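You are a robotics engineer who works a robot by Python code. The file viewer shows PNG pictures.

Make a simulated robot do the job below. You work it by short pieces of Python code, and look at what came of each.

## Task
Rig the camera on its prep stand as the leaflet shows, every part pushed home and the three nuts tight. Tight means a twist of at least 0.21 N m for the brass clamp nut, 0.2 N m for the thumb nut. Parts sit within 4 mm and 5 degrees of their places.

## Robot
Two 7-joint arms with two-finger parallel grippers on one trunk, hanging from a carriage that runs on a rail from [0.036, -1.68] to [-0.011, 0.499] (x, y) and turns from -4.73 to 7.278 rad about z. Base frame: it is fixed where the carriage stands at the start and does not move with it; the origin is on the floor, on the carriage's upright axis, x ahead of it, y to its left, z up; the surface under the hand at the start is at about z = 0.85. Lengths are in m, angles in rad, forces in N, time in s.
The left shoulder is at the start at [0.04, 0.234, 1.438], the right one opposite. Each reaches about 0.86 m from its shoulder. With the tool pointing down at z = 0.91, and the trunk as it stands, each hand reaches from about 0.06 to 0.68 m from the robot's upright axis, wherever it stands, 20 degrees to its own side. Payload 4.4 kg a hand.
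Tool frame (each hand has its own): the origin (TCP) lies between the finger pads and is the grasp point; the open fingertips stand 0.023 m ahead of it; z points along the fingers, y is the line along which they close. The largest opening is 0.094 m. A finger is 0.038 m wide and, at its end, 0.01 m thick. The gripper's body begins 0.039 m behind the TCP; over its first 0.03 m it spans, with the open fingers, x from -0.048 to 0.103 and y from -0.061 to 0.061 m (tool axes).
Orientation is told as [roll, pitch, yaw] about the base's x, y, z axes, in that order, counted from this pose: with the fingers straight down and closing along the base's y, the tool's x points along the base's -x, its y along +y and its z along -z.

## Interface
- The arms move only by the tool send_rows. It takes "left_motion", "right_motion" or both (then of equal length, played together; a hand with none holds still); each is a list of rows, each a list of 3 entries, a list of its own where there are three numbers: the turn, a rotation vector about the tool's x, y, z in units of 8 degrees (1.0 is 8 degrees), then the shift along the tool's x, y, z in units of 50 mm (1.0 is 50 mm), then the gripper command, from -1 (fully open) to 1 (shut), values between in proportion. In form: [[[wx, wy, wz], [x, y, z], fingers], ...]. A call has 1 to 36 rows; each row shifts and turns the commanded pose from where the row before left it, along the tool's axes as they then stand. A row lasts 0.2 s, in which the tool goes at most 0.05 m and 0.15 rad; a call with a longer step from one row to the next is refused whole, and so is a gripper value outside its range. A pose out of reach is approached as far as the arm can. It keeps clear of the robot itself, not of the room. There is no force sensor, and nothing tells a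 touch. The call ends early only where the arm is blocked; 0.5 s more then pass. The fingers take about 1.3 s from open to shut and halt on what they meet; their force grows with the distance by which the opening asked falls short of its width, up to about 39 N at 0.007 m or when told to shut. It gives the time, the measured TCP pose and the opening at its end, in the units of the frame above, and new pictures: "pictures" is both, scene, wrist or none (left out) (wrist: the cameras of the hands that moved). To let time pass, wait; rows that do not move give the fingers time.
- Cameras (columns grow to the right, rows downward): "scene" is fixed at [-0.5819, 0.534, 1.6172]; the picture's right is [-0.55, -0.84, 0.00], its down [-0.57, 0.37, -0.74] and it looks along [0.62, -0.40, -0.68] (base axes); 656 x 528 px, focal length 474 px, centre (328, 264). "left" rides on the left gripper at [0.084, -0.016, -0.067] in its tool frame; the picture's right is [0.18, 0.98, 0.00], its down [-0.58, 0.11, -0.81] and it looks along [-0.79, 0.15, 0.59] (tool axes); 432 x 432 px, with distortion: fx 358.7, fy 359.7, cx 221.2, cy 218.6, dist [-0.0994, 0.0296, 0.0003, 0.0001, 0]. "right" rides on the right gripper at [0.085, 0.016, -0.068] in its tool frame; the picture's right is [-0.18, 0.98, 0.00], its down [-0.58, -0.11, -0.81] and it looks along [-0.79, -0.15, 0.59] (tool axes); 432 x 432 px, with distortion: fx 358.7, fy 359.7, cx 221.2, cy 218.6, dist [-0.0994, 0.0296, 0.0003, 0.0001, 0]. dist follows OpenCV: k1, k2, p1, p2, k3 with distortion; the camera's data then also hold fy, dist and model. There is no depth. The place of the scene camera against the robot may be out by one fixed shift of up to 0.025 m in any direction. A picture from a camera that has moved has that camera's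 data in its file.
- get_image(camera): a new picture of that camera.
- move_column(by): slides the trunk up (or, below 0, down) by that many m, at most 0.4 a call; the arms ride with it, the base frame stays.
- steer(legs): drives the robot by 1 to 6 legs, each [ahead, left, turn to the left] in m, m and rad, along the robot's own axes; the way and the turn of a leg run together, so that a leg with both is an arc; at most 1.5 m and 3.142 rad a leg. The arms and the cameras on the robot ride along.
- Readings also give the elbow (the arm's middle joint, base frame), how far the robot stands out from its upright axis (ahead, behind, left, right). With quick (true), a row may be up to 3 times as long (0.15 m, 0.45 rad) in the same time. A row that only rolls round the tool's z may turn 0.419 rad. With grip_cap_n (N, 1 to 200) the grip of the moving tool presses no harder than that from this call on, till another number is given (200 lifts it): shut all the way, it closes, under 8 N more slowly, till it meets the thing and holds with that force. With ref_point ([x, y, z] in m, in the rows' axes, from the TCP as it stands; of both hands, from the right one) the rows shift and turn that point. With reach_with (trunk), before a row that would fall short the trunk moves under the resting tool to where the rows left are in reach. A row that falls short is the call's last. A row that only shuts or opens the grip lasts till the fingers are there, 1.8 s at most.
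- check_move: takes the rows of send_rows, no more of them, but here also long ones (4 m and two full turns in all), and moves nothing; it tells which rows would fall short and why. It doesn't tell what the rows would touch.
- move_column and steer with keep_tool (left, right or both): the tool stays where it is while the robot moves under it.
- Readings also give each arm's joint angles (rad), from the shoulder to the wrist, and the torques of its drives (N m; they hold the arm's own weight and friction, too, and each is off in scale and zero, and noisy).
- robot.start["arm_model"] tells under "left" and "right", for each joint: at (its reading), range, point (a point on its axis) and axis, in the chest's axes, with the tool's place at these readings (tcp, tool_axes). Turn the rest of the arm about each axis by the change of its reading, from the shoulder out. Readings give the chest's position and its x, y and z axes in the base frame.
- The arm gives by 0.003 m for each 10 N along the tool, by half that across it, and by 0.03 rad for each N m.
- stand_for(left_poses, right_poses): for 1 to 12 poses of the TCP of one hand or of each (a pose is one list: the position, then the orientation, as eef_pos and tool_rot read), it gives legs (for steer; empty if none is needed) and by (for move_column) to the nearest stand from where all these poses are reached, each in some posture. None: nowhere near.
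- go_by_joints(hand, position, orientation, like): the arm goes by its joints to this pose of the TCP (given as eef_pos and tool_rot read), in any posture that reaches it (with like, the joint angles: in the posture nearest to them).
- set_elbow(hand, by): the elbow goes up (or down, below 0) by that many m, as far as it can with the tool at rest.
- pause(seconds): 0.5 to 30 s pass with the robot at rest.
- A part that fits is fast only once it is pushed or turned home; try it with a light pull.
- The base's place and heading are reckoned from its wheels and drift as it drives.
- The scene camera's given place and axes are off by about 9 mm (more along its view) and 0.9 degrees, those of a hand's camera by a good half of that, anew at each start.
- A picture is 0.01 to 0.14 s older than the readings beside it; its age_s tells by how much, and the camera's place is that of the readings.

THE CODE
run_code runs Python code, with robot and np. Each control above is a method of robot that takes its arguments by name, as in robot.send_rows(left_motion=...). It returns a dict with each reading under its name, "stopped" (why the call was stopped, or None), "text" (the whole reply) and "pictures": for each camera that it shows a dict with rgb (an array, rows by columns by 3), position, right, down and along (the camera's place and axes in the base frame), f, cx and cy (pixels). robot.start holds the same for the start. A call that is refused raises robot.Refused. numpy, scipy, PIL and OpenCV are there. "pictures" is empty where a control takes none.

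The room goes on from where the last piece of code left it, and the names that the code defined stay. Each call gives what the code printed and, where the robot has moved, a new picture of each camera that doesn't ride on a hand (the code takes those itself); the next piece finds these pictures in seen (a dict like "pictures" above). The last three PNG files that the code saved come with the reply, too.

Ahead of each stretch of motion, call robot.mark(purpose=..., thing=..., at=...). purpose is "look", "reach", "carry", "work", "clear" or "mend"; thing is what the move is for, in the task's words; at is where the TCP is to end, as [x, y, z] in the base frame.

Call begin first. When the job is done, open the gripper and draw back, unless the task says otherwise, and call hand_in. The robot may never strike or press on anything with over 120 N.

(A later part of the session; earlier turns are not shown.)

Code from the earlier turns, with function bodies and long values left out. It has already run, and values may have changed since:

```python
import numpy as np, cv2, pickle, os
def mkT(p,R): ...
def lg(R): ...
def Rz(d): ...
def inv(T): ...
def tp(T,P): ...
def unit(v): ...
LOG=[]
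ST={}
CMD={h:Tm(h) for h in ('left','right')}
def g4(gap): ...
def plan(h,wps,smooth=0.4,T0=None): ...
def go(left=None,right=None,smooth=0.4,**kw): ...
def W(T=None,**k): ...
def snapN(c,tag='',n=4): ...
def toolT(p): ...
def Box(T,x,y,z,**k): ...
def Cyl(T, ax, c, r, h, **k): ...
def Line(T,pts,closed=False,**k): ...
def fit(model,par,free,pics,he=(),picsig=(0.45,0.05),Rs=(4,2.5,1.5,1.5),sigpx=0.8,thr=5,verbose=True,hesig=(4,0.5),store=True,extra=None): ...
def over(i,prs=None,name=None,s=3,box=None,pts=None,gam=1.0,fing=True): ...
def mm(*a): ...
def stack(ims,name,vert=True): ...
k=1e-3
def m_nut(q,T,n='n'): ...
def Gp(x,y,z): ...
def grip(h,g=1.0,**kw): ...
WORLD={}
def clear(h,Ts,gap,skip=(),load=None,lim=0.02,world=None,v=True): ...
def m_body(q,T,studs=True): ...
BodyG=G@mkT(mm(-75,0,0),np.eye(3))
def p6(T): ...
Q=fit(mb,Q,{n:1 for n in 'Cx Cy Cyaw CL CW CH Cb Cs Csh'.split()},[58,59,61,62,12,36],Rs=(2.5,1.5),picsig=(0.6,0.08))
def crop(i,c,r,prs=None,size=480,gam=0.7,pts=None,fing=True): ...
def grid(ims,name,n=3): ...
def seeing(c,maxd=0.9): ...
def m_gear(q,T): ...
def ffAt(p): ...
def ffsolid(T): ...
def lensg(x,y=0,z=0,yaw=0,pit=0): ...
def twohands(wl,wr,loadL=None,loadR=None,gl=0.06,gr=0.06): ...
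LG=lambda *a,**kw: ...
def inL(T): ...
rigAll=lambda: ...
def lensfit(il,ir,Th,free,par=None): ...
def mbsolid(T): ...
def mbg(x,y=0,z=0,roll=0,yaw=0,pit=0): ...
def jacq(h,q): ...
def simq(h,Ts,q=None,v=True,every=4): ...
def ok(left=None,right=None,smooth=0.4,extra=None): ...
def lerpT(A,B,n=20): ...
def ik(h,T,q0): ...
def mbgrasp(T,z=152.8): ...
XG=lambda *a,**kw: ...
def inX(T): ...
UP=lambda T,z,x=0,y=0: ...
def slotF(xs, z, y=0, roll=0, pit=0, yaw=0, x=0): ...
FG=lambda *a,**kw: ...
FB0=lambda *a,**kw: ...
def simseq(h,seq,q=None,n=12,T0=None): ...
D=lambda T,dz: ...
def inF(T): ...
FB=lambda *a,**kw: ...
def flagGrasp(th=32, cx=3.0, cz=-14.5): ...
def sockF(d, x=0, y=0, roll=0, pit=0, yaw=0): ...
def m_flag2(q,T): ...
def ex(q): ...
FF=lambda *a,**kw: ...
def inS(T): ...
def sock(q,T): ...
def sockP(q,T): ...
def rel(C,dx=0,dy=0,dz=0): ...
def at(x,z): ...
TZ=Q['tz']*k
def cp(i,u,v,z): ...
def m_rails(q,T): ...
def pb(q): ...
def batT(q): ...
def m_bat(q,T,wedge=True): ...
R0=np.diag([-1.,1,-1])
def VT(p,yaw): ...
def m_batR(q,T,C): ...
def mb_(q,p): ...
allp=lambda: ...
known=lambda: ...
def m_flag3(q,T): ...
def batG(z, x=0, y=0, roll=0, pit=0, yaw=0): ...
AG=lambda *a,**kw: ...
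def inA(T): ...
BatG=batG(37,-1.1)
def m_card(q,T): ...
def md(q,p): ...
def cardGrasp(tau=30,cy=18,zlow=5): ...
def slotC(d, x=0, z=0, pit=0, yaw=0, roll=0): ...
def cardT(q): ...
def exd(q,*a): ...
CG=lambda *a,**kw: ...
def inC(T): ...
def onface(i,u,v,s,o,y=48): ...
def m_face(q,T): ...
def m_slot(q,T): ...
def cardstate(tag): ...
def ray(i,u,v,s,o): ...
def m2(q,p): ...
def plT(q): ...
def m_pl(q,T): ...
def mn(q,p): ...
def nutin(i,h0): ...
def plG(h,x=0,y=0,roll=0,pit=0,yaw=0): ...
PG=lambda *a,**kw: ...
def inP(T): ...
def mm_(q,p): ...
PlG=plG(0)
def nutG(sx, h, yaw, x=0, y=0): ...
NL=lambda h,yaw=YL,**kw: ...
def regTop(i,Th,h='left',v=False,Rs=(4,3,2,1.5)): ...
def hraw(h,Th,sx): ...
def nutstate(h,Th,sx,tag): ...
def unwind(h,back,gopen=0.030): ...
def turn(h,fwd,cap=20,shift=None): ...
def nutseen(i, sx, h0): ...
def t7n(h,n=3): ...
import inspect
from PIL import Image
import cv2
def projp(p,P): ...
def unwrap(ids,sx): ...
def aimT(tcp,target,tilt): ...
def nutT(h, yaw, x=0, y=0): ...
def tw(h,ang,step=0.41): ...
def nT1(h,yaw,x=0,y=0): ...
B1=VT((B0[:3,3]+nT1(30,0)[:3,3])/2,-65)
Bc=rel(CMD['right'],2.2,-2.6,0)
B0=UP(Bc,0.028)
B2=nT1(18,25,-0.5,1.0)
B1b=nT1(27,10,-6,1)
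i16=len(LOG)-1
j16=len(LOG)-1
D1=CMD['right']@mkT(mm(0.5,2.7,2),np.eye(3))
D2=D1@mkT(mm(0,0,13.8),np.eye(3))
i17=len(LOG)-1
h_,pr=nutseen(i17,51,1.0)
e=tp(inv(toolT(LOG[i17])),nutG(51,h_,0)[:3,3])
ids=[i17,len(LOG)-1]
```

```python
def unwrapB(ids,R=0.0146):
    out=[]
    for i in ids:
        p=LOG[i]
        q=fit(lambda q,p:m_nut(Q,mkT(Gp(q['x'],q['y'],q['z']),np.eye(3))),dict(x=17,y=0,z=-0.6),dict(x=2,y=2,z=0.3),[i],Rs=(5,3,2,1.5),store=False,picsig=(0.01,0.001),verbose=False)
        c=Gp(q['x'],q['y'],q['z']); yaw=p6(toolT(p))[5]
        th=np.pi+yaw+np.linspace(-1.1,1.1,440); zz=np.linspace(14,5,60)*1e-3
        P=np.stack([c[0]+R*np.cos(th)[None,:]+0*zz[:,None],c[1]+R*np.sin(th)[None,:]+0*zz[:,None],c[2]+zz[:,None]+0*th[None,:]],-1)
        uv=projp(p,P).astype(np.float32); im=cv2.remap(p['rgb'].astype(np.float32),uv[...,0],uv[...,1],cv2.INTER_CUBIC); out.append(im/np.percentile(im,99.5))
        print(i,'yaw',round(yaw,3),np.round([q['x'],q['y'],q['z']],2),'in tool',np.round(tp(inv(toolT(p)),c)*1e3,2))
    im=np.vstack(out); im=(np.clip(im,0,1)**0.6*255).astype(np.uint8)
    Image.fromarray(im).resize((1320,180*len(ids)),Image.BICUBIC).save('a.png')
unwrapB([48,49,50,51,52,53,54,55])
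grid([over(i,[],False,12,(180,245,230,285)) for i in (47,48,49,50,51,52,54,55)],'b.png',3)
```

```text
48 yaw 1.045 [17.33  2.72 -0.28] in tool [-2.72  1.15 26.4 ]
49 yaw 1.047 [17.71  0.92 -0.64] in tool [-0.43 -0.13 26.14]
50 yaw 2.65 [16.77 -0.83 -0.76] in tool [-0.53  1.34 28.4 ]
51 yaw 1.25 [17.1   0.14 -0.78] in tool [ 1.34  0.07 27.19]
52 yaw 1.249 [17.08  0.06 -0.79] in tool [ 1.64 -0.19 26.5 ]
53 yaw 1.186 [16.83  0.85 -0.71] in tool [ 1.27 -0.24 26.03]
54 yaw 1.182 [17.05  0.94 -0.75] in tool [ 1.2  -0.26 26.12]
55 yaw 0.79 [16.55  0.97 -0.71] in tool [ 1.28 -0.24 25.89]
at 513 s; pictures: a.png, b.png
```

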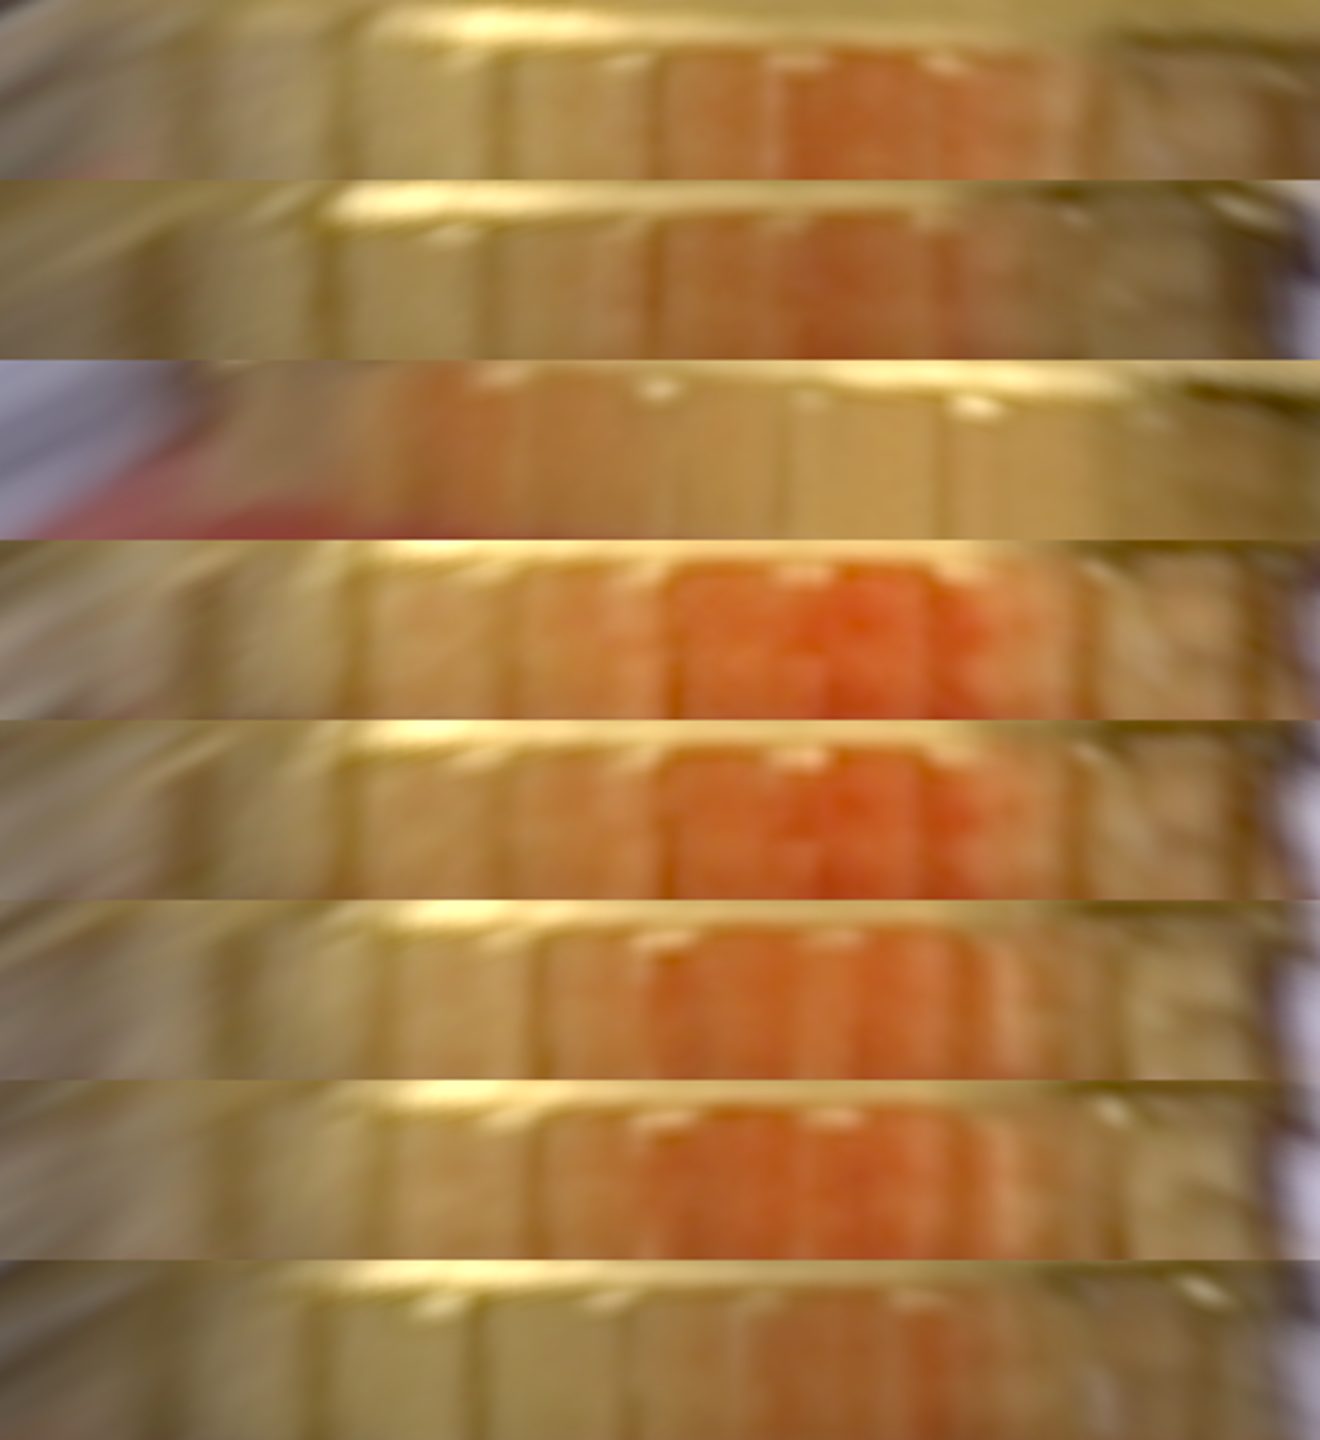

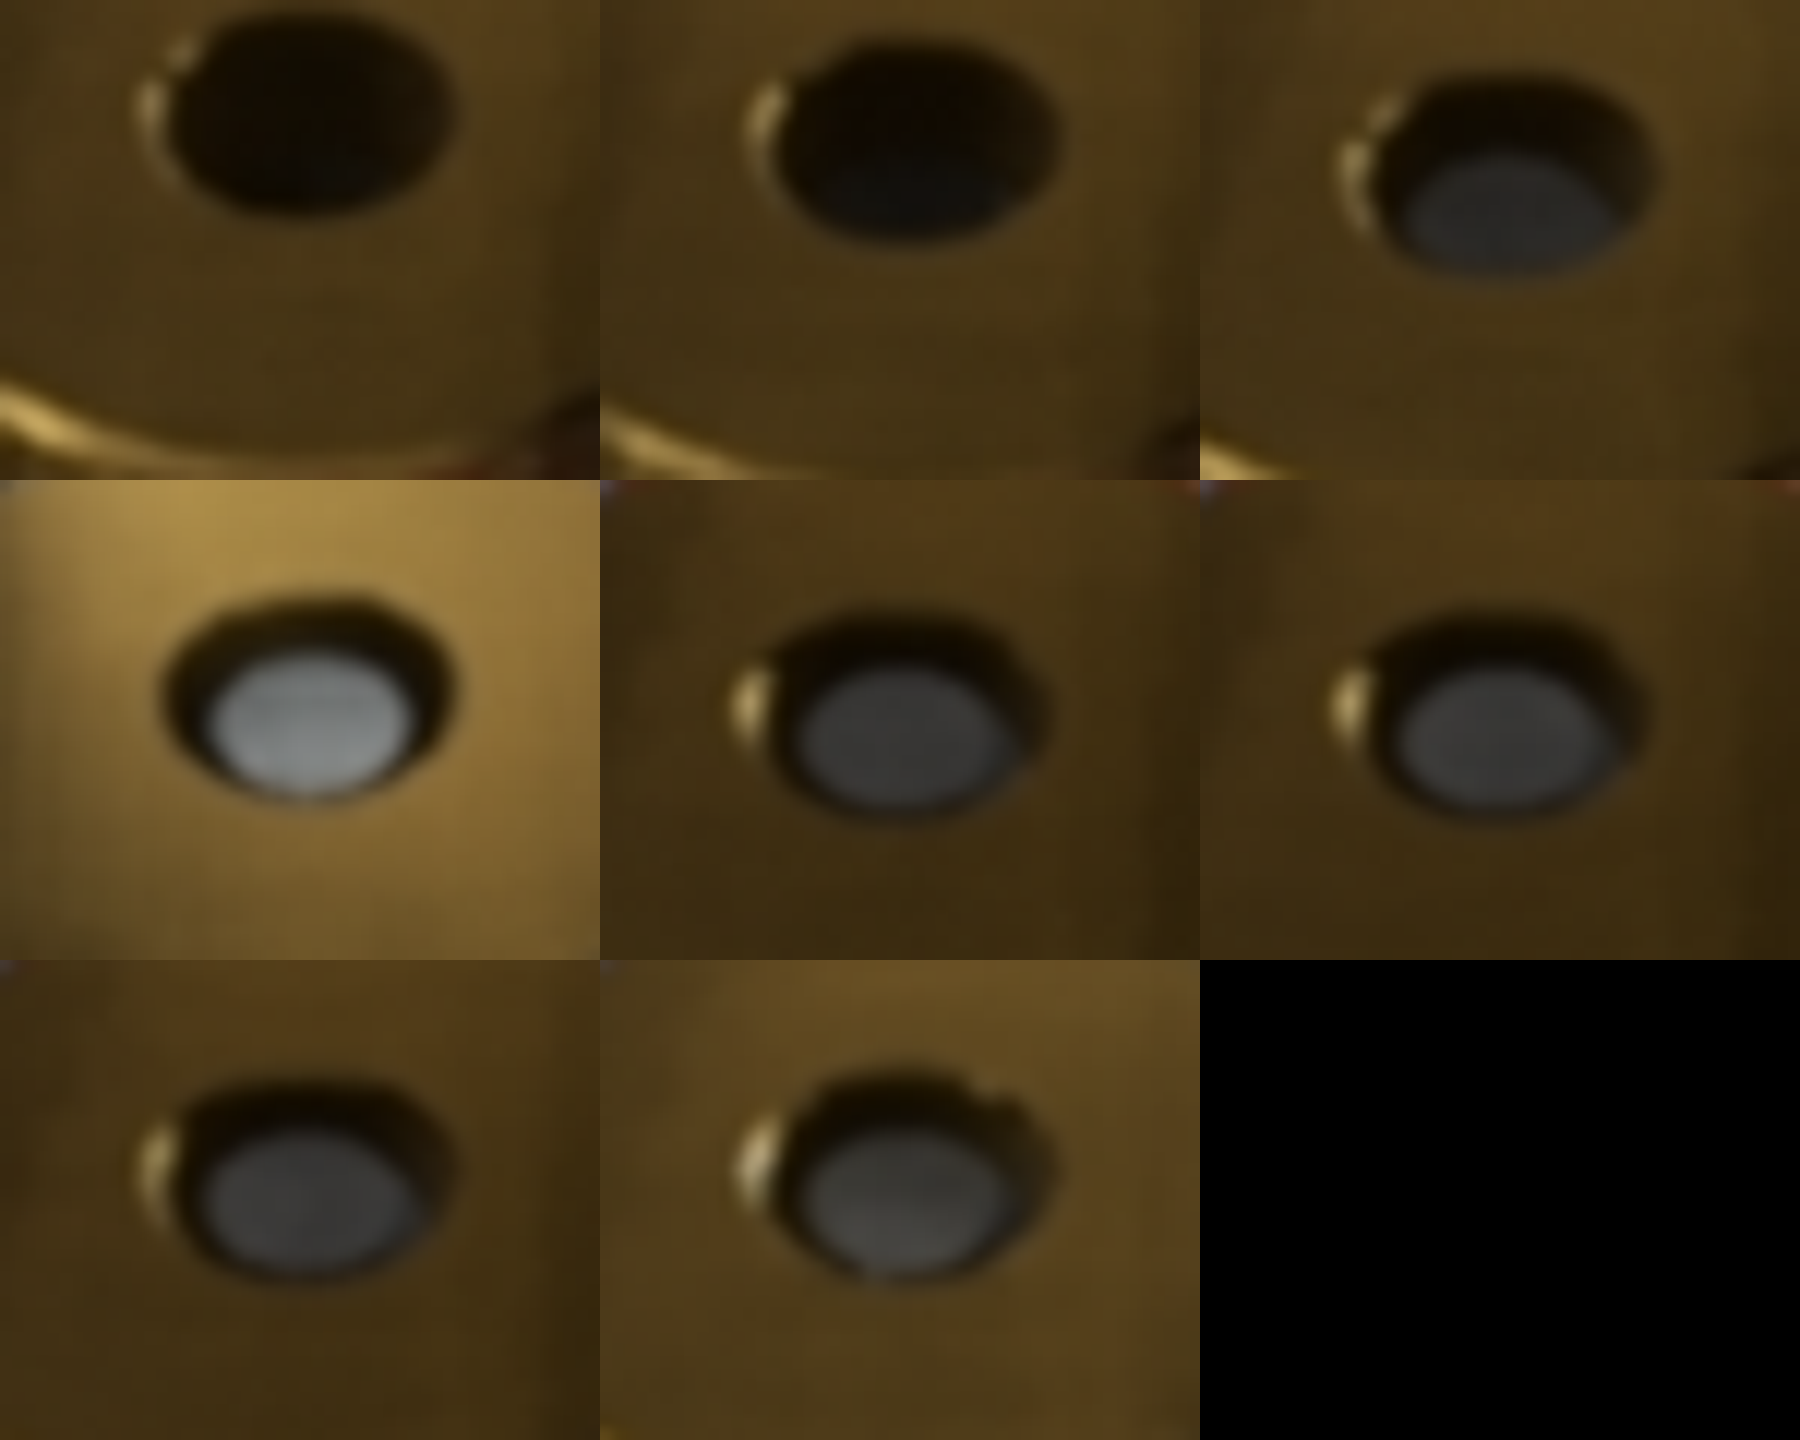

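```python
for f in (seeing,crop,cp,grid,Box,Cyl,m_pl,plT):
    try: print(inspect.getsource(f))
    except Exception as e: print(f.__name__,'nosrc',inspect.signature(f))
print(seeing([-0.13,-0.09,0.90]))
```

```text
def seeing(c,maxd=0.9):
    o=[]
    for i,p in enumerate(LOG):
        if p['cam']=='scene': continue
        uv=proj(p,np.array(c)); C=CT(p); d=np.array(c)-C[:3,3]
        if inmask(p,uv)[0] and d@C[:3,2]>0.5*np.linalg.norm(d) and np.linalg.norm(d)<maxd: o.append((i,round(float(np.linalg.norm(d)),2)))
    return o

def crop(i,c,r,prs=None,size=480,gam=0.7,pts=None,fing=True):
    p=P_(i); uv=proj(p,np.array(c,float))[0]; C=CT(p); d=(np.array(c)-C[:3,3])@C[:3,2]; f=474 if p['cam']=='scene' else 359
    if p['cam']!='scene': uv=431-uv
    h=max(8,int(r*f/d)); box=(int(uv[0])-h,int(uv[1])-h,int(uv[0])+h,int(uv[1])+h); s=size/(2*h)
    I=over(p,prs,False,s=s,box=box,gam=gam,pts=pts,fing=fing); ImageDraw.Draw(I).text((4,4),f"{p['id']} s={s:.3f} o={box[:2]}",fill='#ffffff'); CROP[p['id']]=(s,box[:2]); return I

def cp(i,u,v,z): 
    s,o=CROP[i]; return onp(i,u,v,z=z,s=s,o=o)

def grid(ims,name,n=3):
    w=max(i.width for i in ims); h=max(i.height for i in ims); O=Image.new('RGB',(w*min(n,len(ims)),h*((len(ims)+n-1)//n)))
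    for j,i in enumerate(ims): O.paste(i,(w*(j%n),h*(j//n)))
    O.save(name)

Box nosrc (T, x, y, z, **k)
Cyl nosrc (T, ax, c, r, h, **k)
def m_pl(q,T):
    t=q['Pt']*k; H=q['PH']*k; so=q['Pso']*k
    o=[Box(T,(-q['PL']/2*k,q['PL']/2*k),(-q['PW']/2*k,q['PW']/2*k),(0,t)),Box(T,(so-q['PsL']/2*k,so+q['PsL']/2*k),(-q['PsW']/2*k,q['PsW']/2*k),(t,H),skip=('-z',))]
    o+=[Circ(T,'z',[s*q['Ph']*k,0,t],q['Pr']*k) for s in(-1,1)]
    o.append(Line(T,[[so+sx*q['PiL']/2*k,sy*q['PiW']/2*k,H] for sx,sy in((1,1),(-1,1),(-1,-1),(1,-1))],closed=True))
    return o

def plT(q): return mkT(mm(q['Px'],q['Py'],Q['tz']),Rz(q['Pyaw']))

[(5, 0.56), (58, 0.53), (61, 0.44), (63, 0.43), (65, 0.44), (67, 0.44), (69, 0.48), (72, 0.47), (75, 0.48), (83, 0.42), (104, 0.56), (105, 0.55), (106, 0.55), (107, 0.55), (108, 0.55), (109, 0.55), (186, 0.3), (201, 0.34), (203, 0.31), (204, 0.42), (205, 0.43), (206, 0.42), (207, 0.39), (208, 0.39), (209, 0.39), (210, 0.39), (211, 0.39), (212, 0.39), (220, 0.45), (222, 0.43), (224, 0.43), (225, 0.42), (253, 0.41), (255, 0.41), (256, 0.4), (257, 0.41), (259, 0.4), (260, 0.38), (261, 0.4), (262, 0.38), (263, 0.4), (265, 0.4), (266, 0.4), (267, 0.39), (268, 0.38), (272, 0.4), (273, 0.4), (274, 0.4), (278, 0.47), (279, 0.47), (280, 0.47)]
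at 513 s; pictures: none, as the robot has not moved
```

```python
sc=snapN('scene','handle scene',6); isc=len(LOG)-1
c=[-0.125,-0.09,0.895]
grid([crop(i,c,0.085,None,size=490,gam=0.7) for i in (isc,187,58,186,201,204,205,207,212,220,222,260,262,266,273,280)],'a.png',4)
```

```text
at 513 s; pictures: a.png
```

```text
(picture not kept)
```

```python
def tile(u,v): u/=0.9857; v/=0.9857; return u%490,v%490
a_=cp(205,*tile(1186,851),TZ); b_=cp(205,*tile(1256,848),TZ); print(a_,b_)
def trit(*obs):
    A=np.zeros((3,3)); B=np.zeros(3)
    for i,u,v in obs:
        p0=cp(i,*tile(u,v),0.85); p1=cp(i,*tile(u,v),0.95); d=unit(p1-p0); M=np.eye(3)-np.outer(d,d); A+=M; B+=M@p0
    return np.linalg.solve(A,B)
S_=trit((186,1716,250),(205,1373,611),(260,1691,1024),(281,381,285)); E_=trit((260,1607,1372),(58,1229,288)); print(S_,E_)
def m_hd(q,T,solid=False):
    g=lambda n:q['H'+n]*k
    o=[Box(T,(-g('tL')/2,g('tL')/2),(-g('tW')/2,g('tW')/2),(0,g('tH')),skip=('+z',)),
       Box(T,(-g('sL')/2,g('sL')/2),(-g('sW')/2,g('sW')/2),(g('tH'),g('sT')),skip=('+z',)),
       Cyl(T,'x',[0,0,g('cz')],g('r'),(g('x0'),g('x1'))),
       Box(T,(g('bx')-g('bL')/2,g('bx')+g('bL')/2),(-g('bW')/2,g('bW')/2),(g('b0'),g('b1')))]
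    if not solid: o.append(Line(T,[[g('bx')+sx*g('iL')/2,sy*g('iW')/2,g('b1')] for sx,sy in((1,1),(-1,1),(-1,-1),(1,-1))],closed=True))
    return o
hdT=lambda q:mkT(mm(q['Hx'],q['Hy'],Q['tz']),Rz(q['Hyaw']))
yaw=np.degrees(np.arctan2(*(S_-E_)[1::-1])); c0=(a_+b_)/2+[0,-0.008,0]; print(yaw,c0,np.linalg.norm((S_-c0)[:2]),np.linalg.norm((E_-c0)[:2]))
qh=dict(Hx=c0[0]*1e3,Hy=c0[1]*1e3,Hyaw=yaw,HtL=23.4,HtW=16,HtH=18,HsL=28,HsW=20,HsT=60,Hcz=(E_[2]-TZ)*1e3,Hr=12,Hx0=-np.linalg.norm((E_-c0)[:2])*1e3,Hx1=np.linalg.norm((S_-c0)[:2])*1e3-12,Hbx=np.linalg.norm((S_-c0)[:2])*1e3,HbL=24,HbW=24,Hb0=56,Hb1=(S_[2]-TZ)*1e3,HiL=14,HiW=14)
grid([crop(i,c,0.085,m_hd(qh,hdT(qh)),size=650,gam=0.7) for i in (isc,58,186,201,205,260)],'a.png',3)
```

```text
[-0.1137 -0.0902  0.8498] [-0.1374 -0.0835  0.8498]
[-0.1857 -0.0845  0.9301] [-0.0563 -0.1061  0.9184]
170.53721438241524 [-0.1256 -0.0949  0.8498] 0.06097315272120014 0.07021633063239623
at 513 s; pictures: a.png
```

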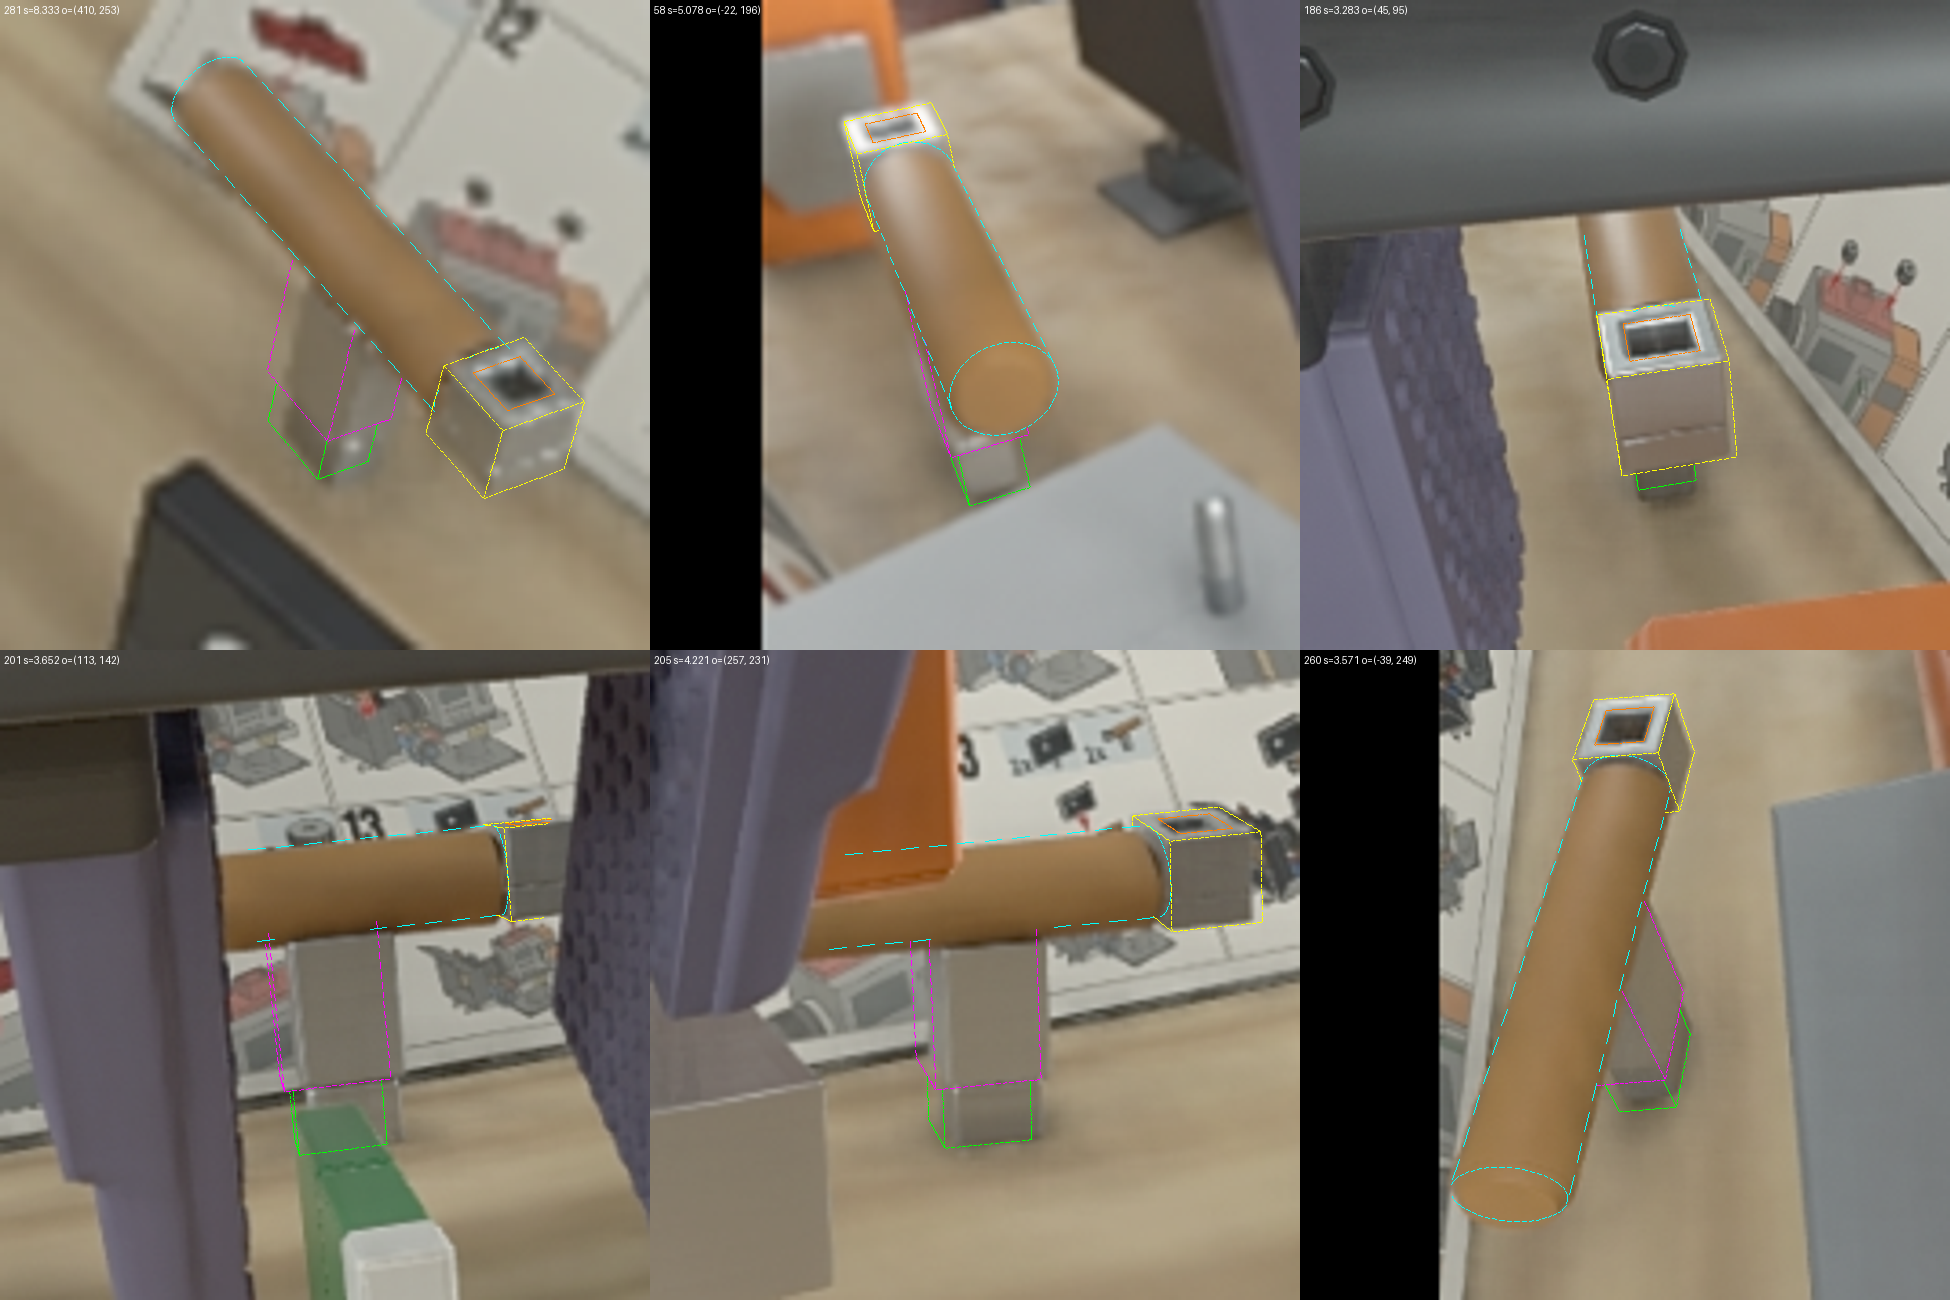

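```python
qh['Hx']-=3.5; qh['Hy']+=0.5; qh['Hx0']-=3.0; qh['Hx1']-=4.5; qh['Hbx']-=4.5; qh['Hcz']-=0.7
occs=[dict(x,occ=True) for x in m_bat(Q,BatG)[:1]+m_body(Q,BodyG)[:1]]
def mh_(q,p): return m_hd(q,hdT(q))+(occs if p['id']>190 else [])
free={k_:2 for k_ in qh}; free['HsT']=0.01; free['HtL']=0.7; free['HtW']=0.7
pics=[isc,186,201,204,205,206,207,212,260,262,58]
qh=fit(mh_,qh,free,pics,Rs=(3,2.5,2,1.5,1.5),picsig=(0.8,0.1),store=False)
grid([crop(i,c,0.085,m_hd(qh,hdT(qh)),size=650,gam=0.7) for i in (isc,58,186,201,205,260)],'a.png',3)
```

```text
Hx=-129.69(0.37) Hy=-94.30(0.40) Hyaw=170.32(0.11) HtL=22.39(0.28) HtW=15.73(0.34) HtH=19.20(0.27) HsL=26.40(0.21) HsW=19.92(0.43) HsT=60.00(0.01) Hcz=67.38(0.20) Hr=12.88(0.07) Hx0=-73.49(0.35) Hx1=43.33(0.23) Hbx=56.19(0.19) HbL=24.00(0.27) HbW=22.33(0.22) Hb0=56.76(0.23) Hb1=80.88(0.20) HiL=12.73(0.49) HiW=13.79(0.48)
 pic 281 n 403 med 0.28 dpose mm [1.4  2.51 0.85] deg [-0.11  0.08  0.02]
 pic 186 n 240 med 0.21 dpose mm [ 0.23 -0.52  0.24] deg [-0.02 -0.01 -0.03]
 pic 201 n 262 med 0.4 dpose mm [ 0.4  -0.11 -0.01] deg [0.01 0.01 0.02]
 pic 204 n 362 med 0.37 dpose mm [-0.44  0.24  0.41] deg [-0.02  0.04 -0.05]
 pic 205 n 352 med 0.33 dpose mm [ 0.04 -0.03  0.3 ] deg [-0.02  0.01 -0.01]
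 pic 206 n 348 med 0.29 dpose mm [-0.07  0.22  0.03] deg [ 0.01  0.   -0.02]
 pic 207 n 338 med 0.26 dpose mm [-0.26  0.07 -0.09] deg [ 0.01  0.02 -0.02]
 pic 212 n 330 med 0.31 dpose mm [-0.52  0.35  0.04] deg [ 0.02  0.04 -0.05]
 pic 260 n 356 med 0.23 dpose mm [ 0.31 -0.1  -0.49] deg [ 0.01 -0.04  0.04]
 pic 262 n 356 med 0.24 dpose mm [ 0.27 -0.15 -0.35] deg [ 0.02 -0.02  0.06]
 pic 58 n 318 med 0.45 dpose mm [ 0.19  0.03 -0.19] deg [-0.01 -0.02 -0.04]
at 513 s; pictures: a.png
```

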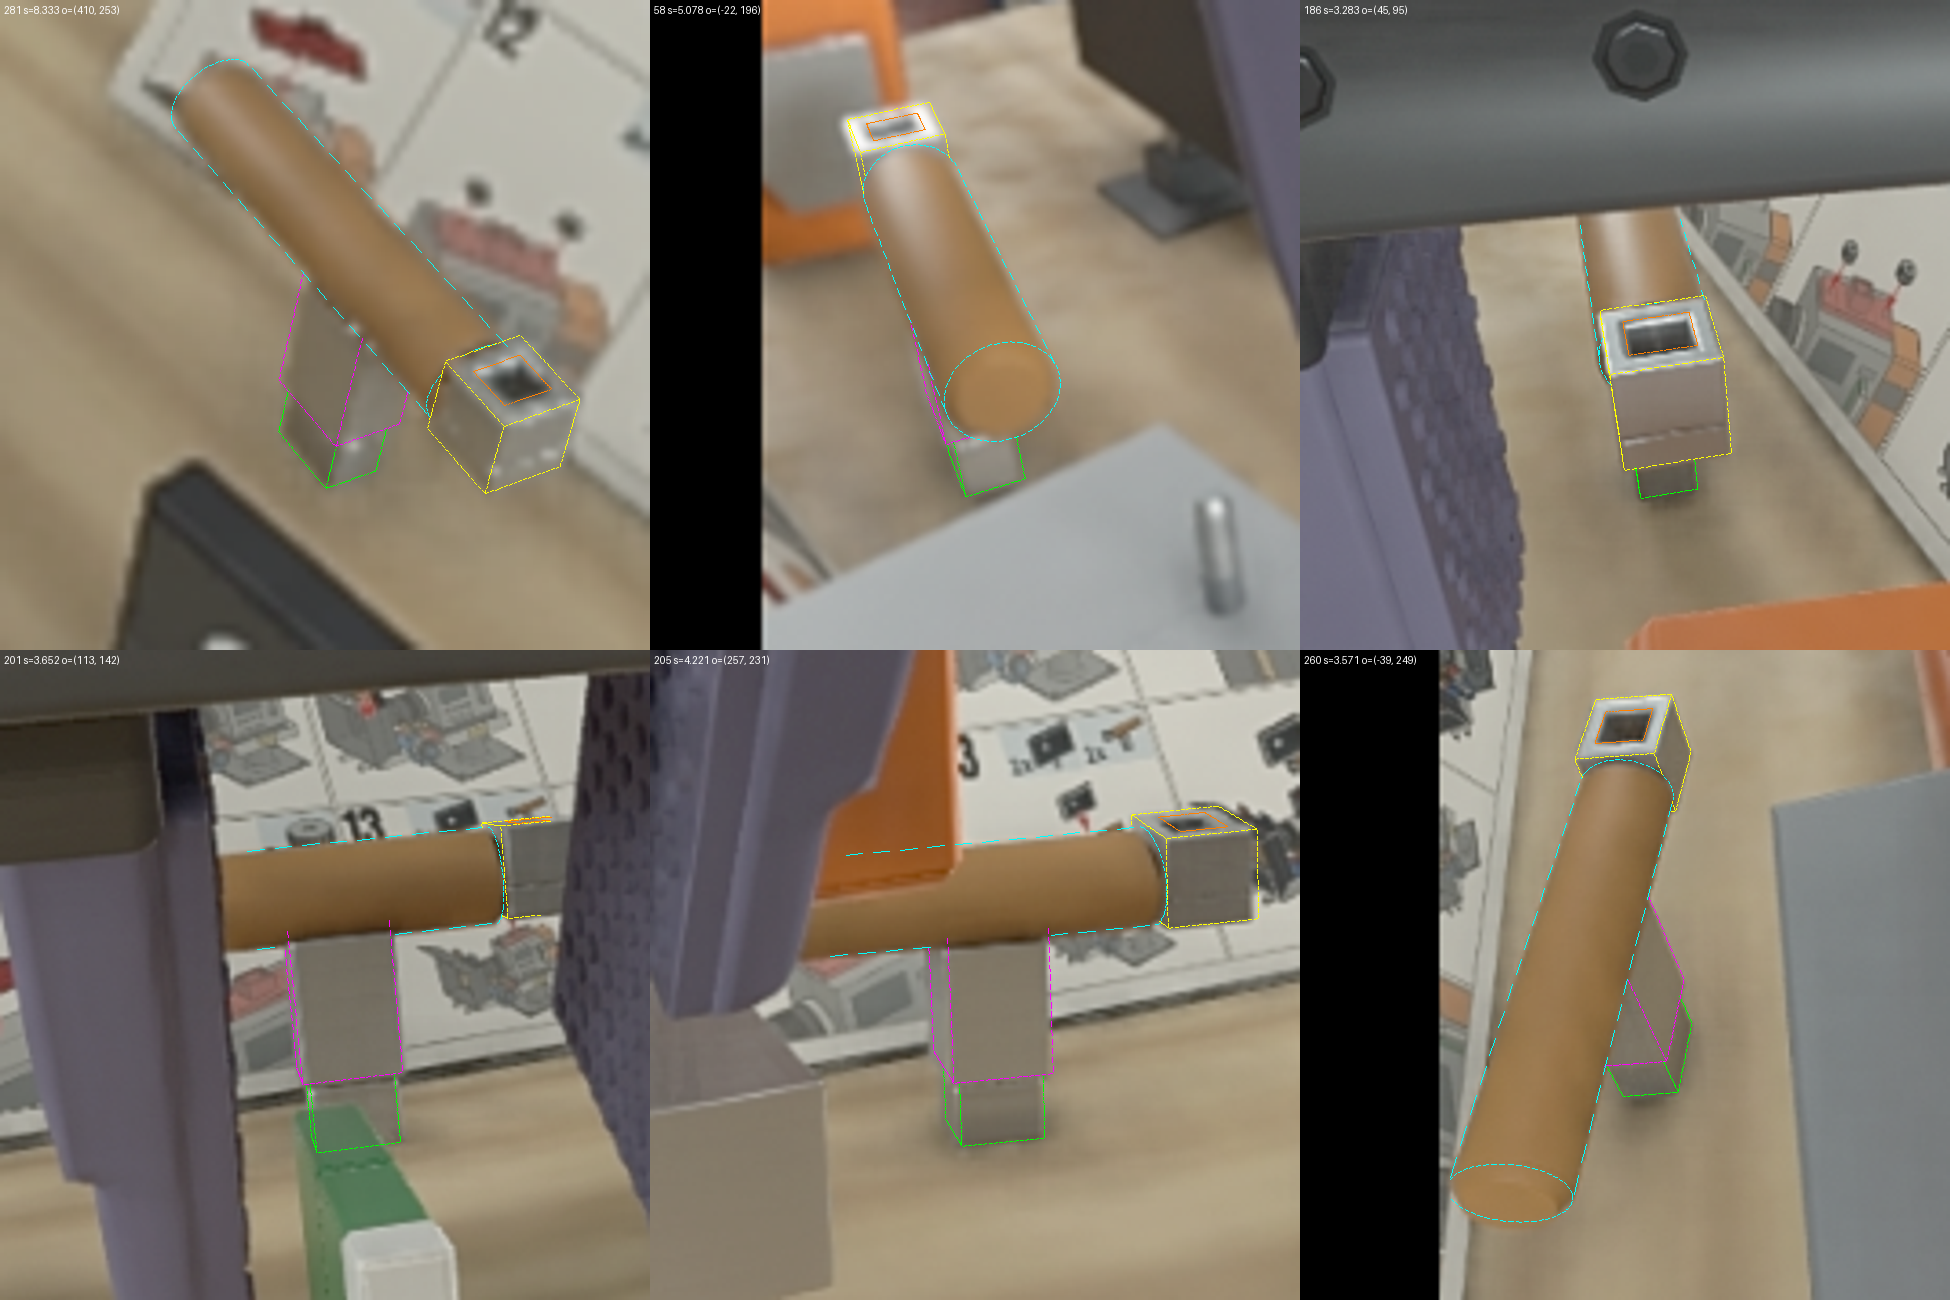

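```python
Q.update(qh); Ht=hdT(Q); WORLD['handle']=m_hd(Q,Ht,True)
def hdGrasp(H,dz=0.):   # camera on the socket end
    return H@mkT(mm(0,0,Q['Hcz']+2+dz),Rz(180)@R0)
Gh=hdGrasp(Ht); print(p6(Gh)); print(p6(CMD['right']),ST['right_eef_pos'])
Ec=rel(CMD['right'],0,-0.5,0)
E0=UP(Ec,0.032); E1=VT([0.02,0.02,1.165],-115); E2=VT([-0.105,-0.06,1.12],-50); E3=UP(Gh,0.09); E4=UP(Gh,0.042)
wr=[W(E0,v=0.12),W(E1,g=g4(0.05)),W(E2),W(E3),W(E4,v=0.12)]
print(ok(None,wr,extra=[Gh])); print(simseq('right',[E0,E1,E2,E3,E4,Gh]))
sr=plan('right',wr,0.4); print(len(sr))
clear('right',[t for t,g in sr][3:],0.05,lim=0.04)
twohands(None,wr,gl=0.09,gr=0.05)
```

```text
[-0.12968915999645728, -0.09429649527759647, 0.9191985845730737, 0.0, 0.0, -0.16896496165700617]
[0.1232360746100042, 0.034905329988006134, 1.1197425232126896, 0.0, 0.0, -2.863667687001417] [0.1248, 0.0316, 1.1186]
(True, 'every row is in reach')
[0.123 0.034 1.152] [ 0.07 -0.16 -1.04  1.64 -0.02 -1.82  2.33] err 0.0
[0.02  0.02  1.165] [ 0.24  0.17 -1.15  1.92  0.3  -1.85  1.65] err 0.0
[-0.105 -0.06   1.12 ] [ 0.52  0.52 -1.32  1.83  0.63 -1.48  0.53] err 0.0
[-0.13  -0.094  1.009] [ 0.6   0.45 -1.53  1.4   0.71 -1.1  -0.26] err 0.0
[-0.13  -0.094  0.961] [ 0.57  0.36 -1.54  1.19  0.72 -0.98 -0.33] err 0.0
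[-0.13  -0.094  0.919] [ 0.54  0.27 -1.54  0.95  0.75 -0.86 -0.42] err 0.0
[ 0.5354  0.2686 -1.5378  0.9542  0.751  -0.8607 -0.4182]
26
  clear: tip+/handle 19.8, tip-/handle 19.8, tip-/plate 22.0, tip+/nut2 23.6, tip+/plate 26.0, tip+/nut1 26.7, tip+/body 29.8, tip-/nut2 30.8, tip-/body 33.1
hands apart [53.2, 53.3, 52.9, 54.1, 57.5, 62.1, 68.5, 76.1, 82.2, 83.0, 84.2, 87.8, 93.2, 100, 100, 100, 100, 100, 100, 100, 100, 100, 100, 100, 100, 100]
at 513 s; pictures: scene
```

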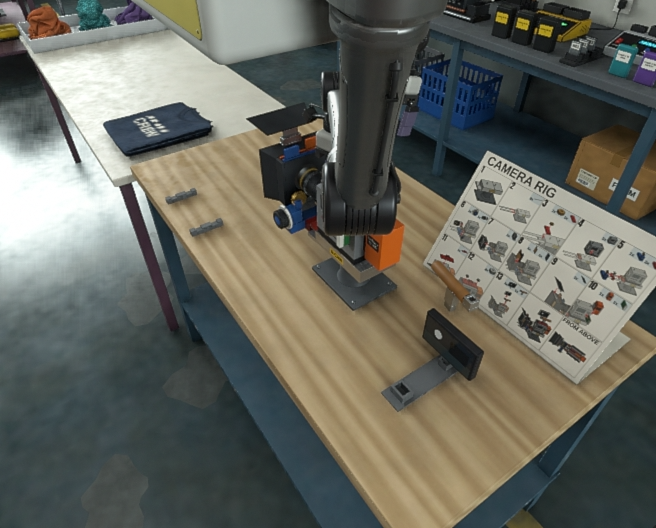

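```python
robot.mark(purpose='clear',thing='front thumb nut',at=[float(x) for x in E0[:3,3]])
grip('right',g4(0.031))
E0=UP(CMD['right'],0.032); Gc=UP(Gh,0,-0.001,0.002); E4=UP(Gc,0.042)
wr=[W(E0,v=0.12),W(E1,g=g4(0.05)),W(E2),W(E3),W(E4,v=0.12)]
robot.mark(purpose='reach',thing='top handle',at=[float(x) for x in Gh[:3,3]])
go(None,wr)
a=snapN('right','handle pre',4); ih0=len(LOG)-1
b=snapN('left','nuts done',6); jn=len(LOG)-1
stack([over(ih0,m_hd(Q,Ht),False,3,(56,112,376,432)),over(jn,[],False,5,(90,170,282,362))],'a.png',False)
```

```text
right gap 0.0307
right pos [-0.1283 -0.0954  0.9615] err mm [ 2.4 -3.1  0.3] deg [-0.05 -0.28  0.11] gap 0.0495 q [ 0.57  0.36 -1.54  1.18  0.73 -0.97 -0.33]
at 520 s; pictures: scene, a.png
```

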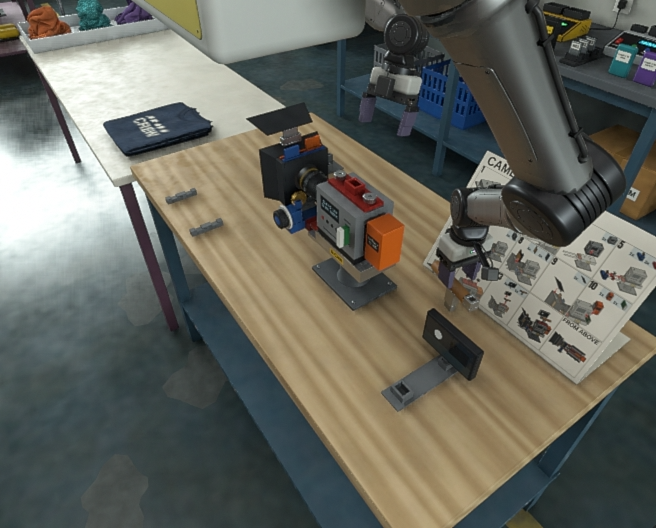

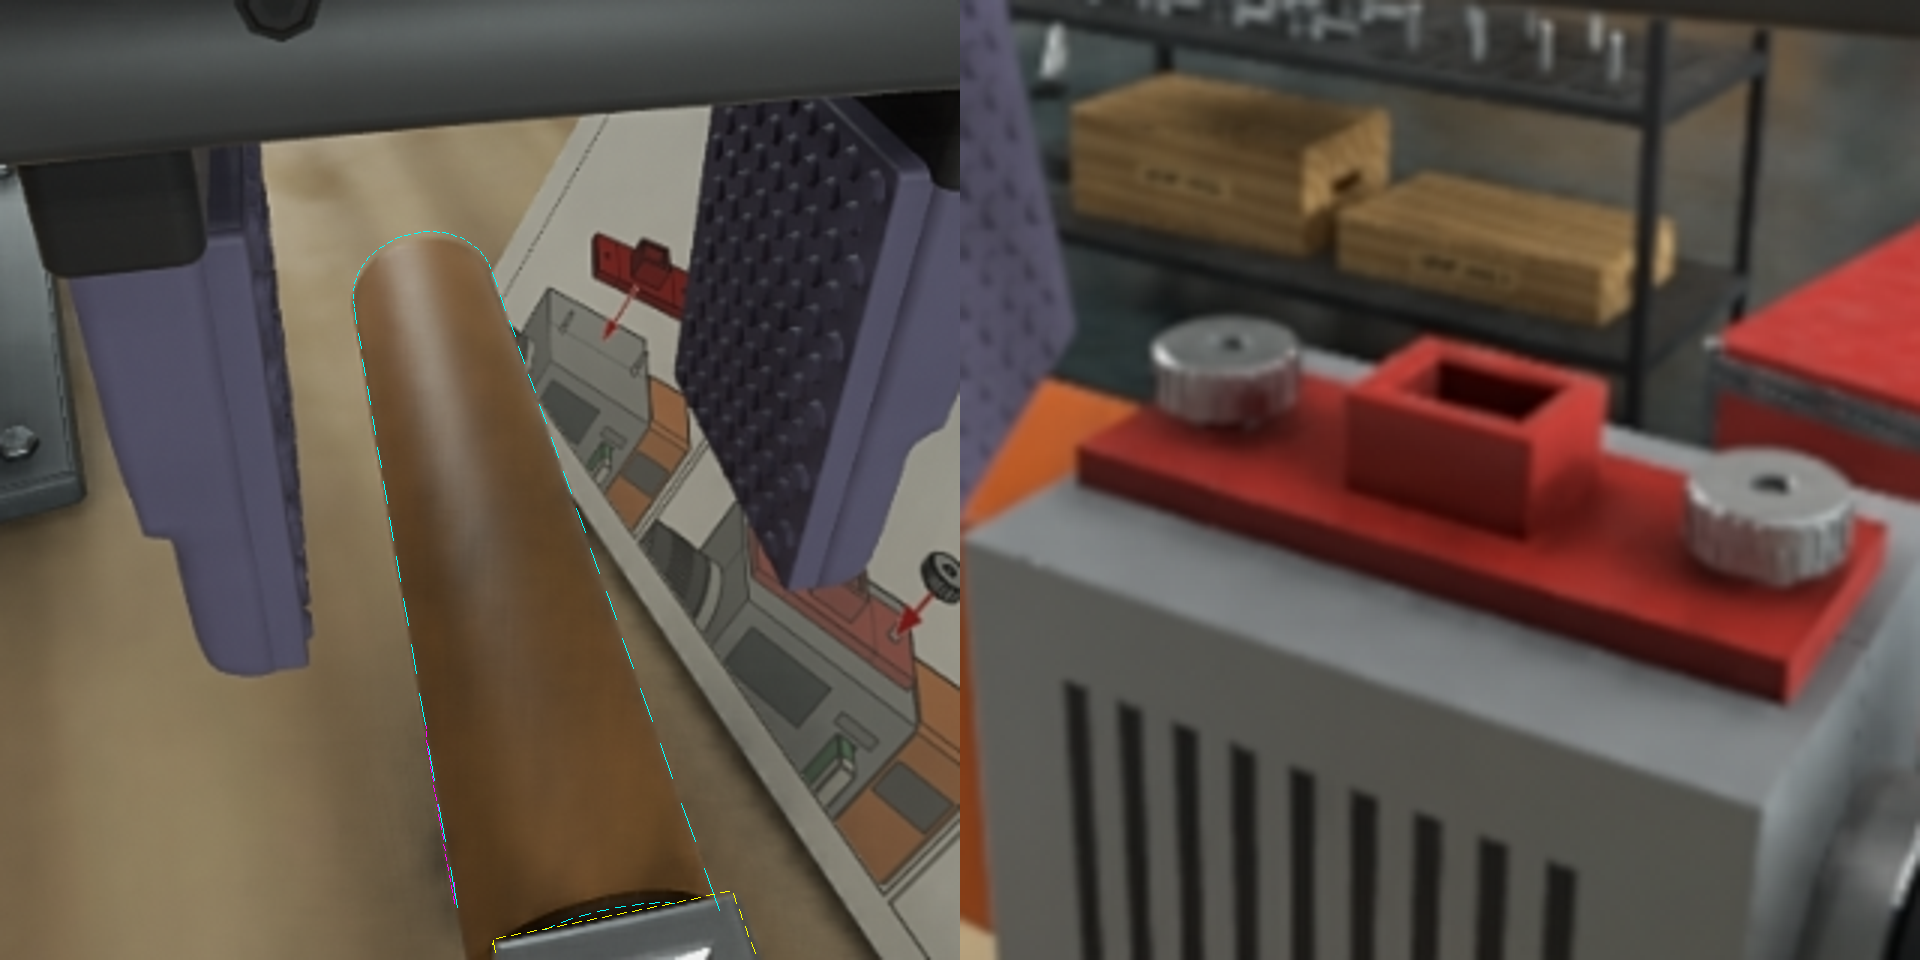

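```python
free={k_:0.6 for k_ in qh}; free['HsT']=0.01
qh=fit(mh_,qh,free,[ih0,186,201,204,205,207,260,262],Rs=(2.5,2,1.5,1.5),picsig=(0.6,0.08),store=False)
Q.update(qh)
qq=fit(lambda q,p:m_hd(Q,hdT(q)),{k_:qh[k_] for k_ in('Hx','Hy','Hyaw')},dict(Hx=1,Hy=1,Hyaw=0.5),[ih0],Rs=(3,2,1.5),picsig=(0.01,0.001),store=False)
Ht=hdT(qq); Gh=hdGrasp(Ht); OFFr=inv(toolT(LOG[ih0]))@CMD['right']
print(np.round((inv(Gh)@toolT(LOG[ih0]))[:3,3]*1e3,2))
go(None,[W(Gh@OFFr,g=g4(0.04),v=0.06)])
a=snapN('right','handle around',4); ih1=len(LOG)-1
qq=fit(lambda q,p:m_hd(Q,hdT(q)),qq,dict(Hx=1,Hy=1,Hyaw=0.5),[ih1],Rs=(3,2,1.5),picsig=(0.01,0.001),store=False)
X=inv(toolT(LOG[ih1]))@hdGrasp(hdT(qq)); print('grasp in tool',np.round(X[:3,3]*1e3,2),np.round(np.degrees(lg(X[:3,:3])),2))
stack([over(ih1,m_hd(Q,hdT(qq)),False,3,(56,112,376,432))],'a.png',False)
```

```text
Hx=-129.83(0.27) Hy=-94.16(0.28) Hyaw=170.29(0.08) HtL=22.13(0.31) HtW=15.78(0.32) HtH=19.10(0.26) HsL=26.46(0.23) HsW=19.58(0.25) HsT=60.00(0.01) Hcz=67.28(0.19) Hr=12.93(0.06) Hx0=-73.27(0.29) Hx1=43.52(0.19) Hbx=56.05(0.18) HbL=24.09(0.26) HbW=22.26(0.18) Hb0=56.72(0.23) Hb1=80.90(0.19) HiL=12.67(0.40) HiW=13.93(0.38)
 pic 282 n 95 med 0.16 dpose mm [0.14 0.04 0.62] deg [ 0.02 -0.03 -0.04]
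 pic 186 n 238 med 0.22 dpose mm [ 0.14 -0.4   0.29] deg [-0.01 -0.01 -0.02]
 pic 201 n 259 med 0.36 dpose mm [ 0.25 -0.05 -0.06] deg [0.01 0.01 0.02]
 pic 204 n 357 med 0.36 dpose mm [-0.53  0.17  0.29] deg [-0.01  0.04 -0.05]
 pic 205 n 348 med 0.33 dpose mm [-0.06  0.03  0.22] deg [-0.02  0.01 -0.01]
 pic 207 n 334 med 0.28 dpose mm [-0.31  0.15 -0.1 ] deg [ 0.02  0.02 -0.03]
 pic 260 n 356 med 0.21 dpose mm [ 0.3   0.01 -0.46] deg [ 0.02 -0.04  0.03]
 pic 262 n 359 med 0.22 dpose mm [ 0.25 -0.04 -0.33] deg [ 0.02 -0.02  0.05]
Hx=-130.22(0.05) Hy=-94.12(0.06) Hyaw=170.45(0.10)
 pic 282 n 95 med 0.2 dpose mm [0. 0. 0.] deg [ 0. -0. -0.]
[ -1.34  -0.85 -41.97]
right pos [-0.1314 -0.0931  0.9194] err mm [ 0.5 -1.9  0.2] deg [-0.05 -0.15 -0.16] gap 0.0395 q [ 0.53  0.27 -1.54  0.95  0.75 -0.86 -0.42]
Hx=-130.36(0.05) Hy=-94.14(0.06) Hyaw=170.76(0.07)
 pic 284 n 171 med 0.55 dpose mm [ 0.  0. -0.] deg [-0.  0. -0.]
grasp in tool [-1.27 -0.82  0.04] [-0.09 -0.13 -0.46]
at 521 s; pictures: scene, a.png
```

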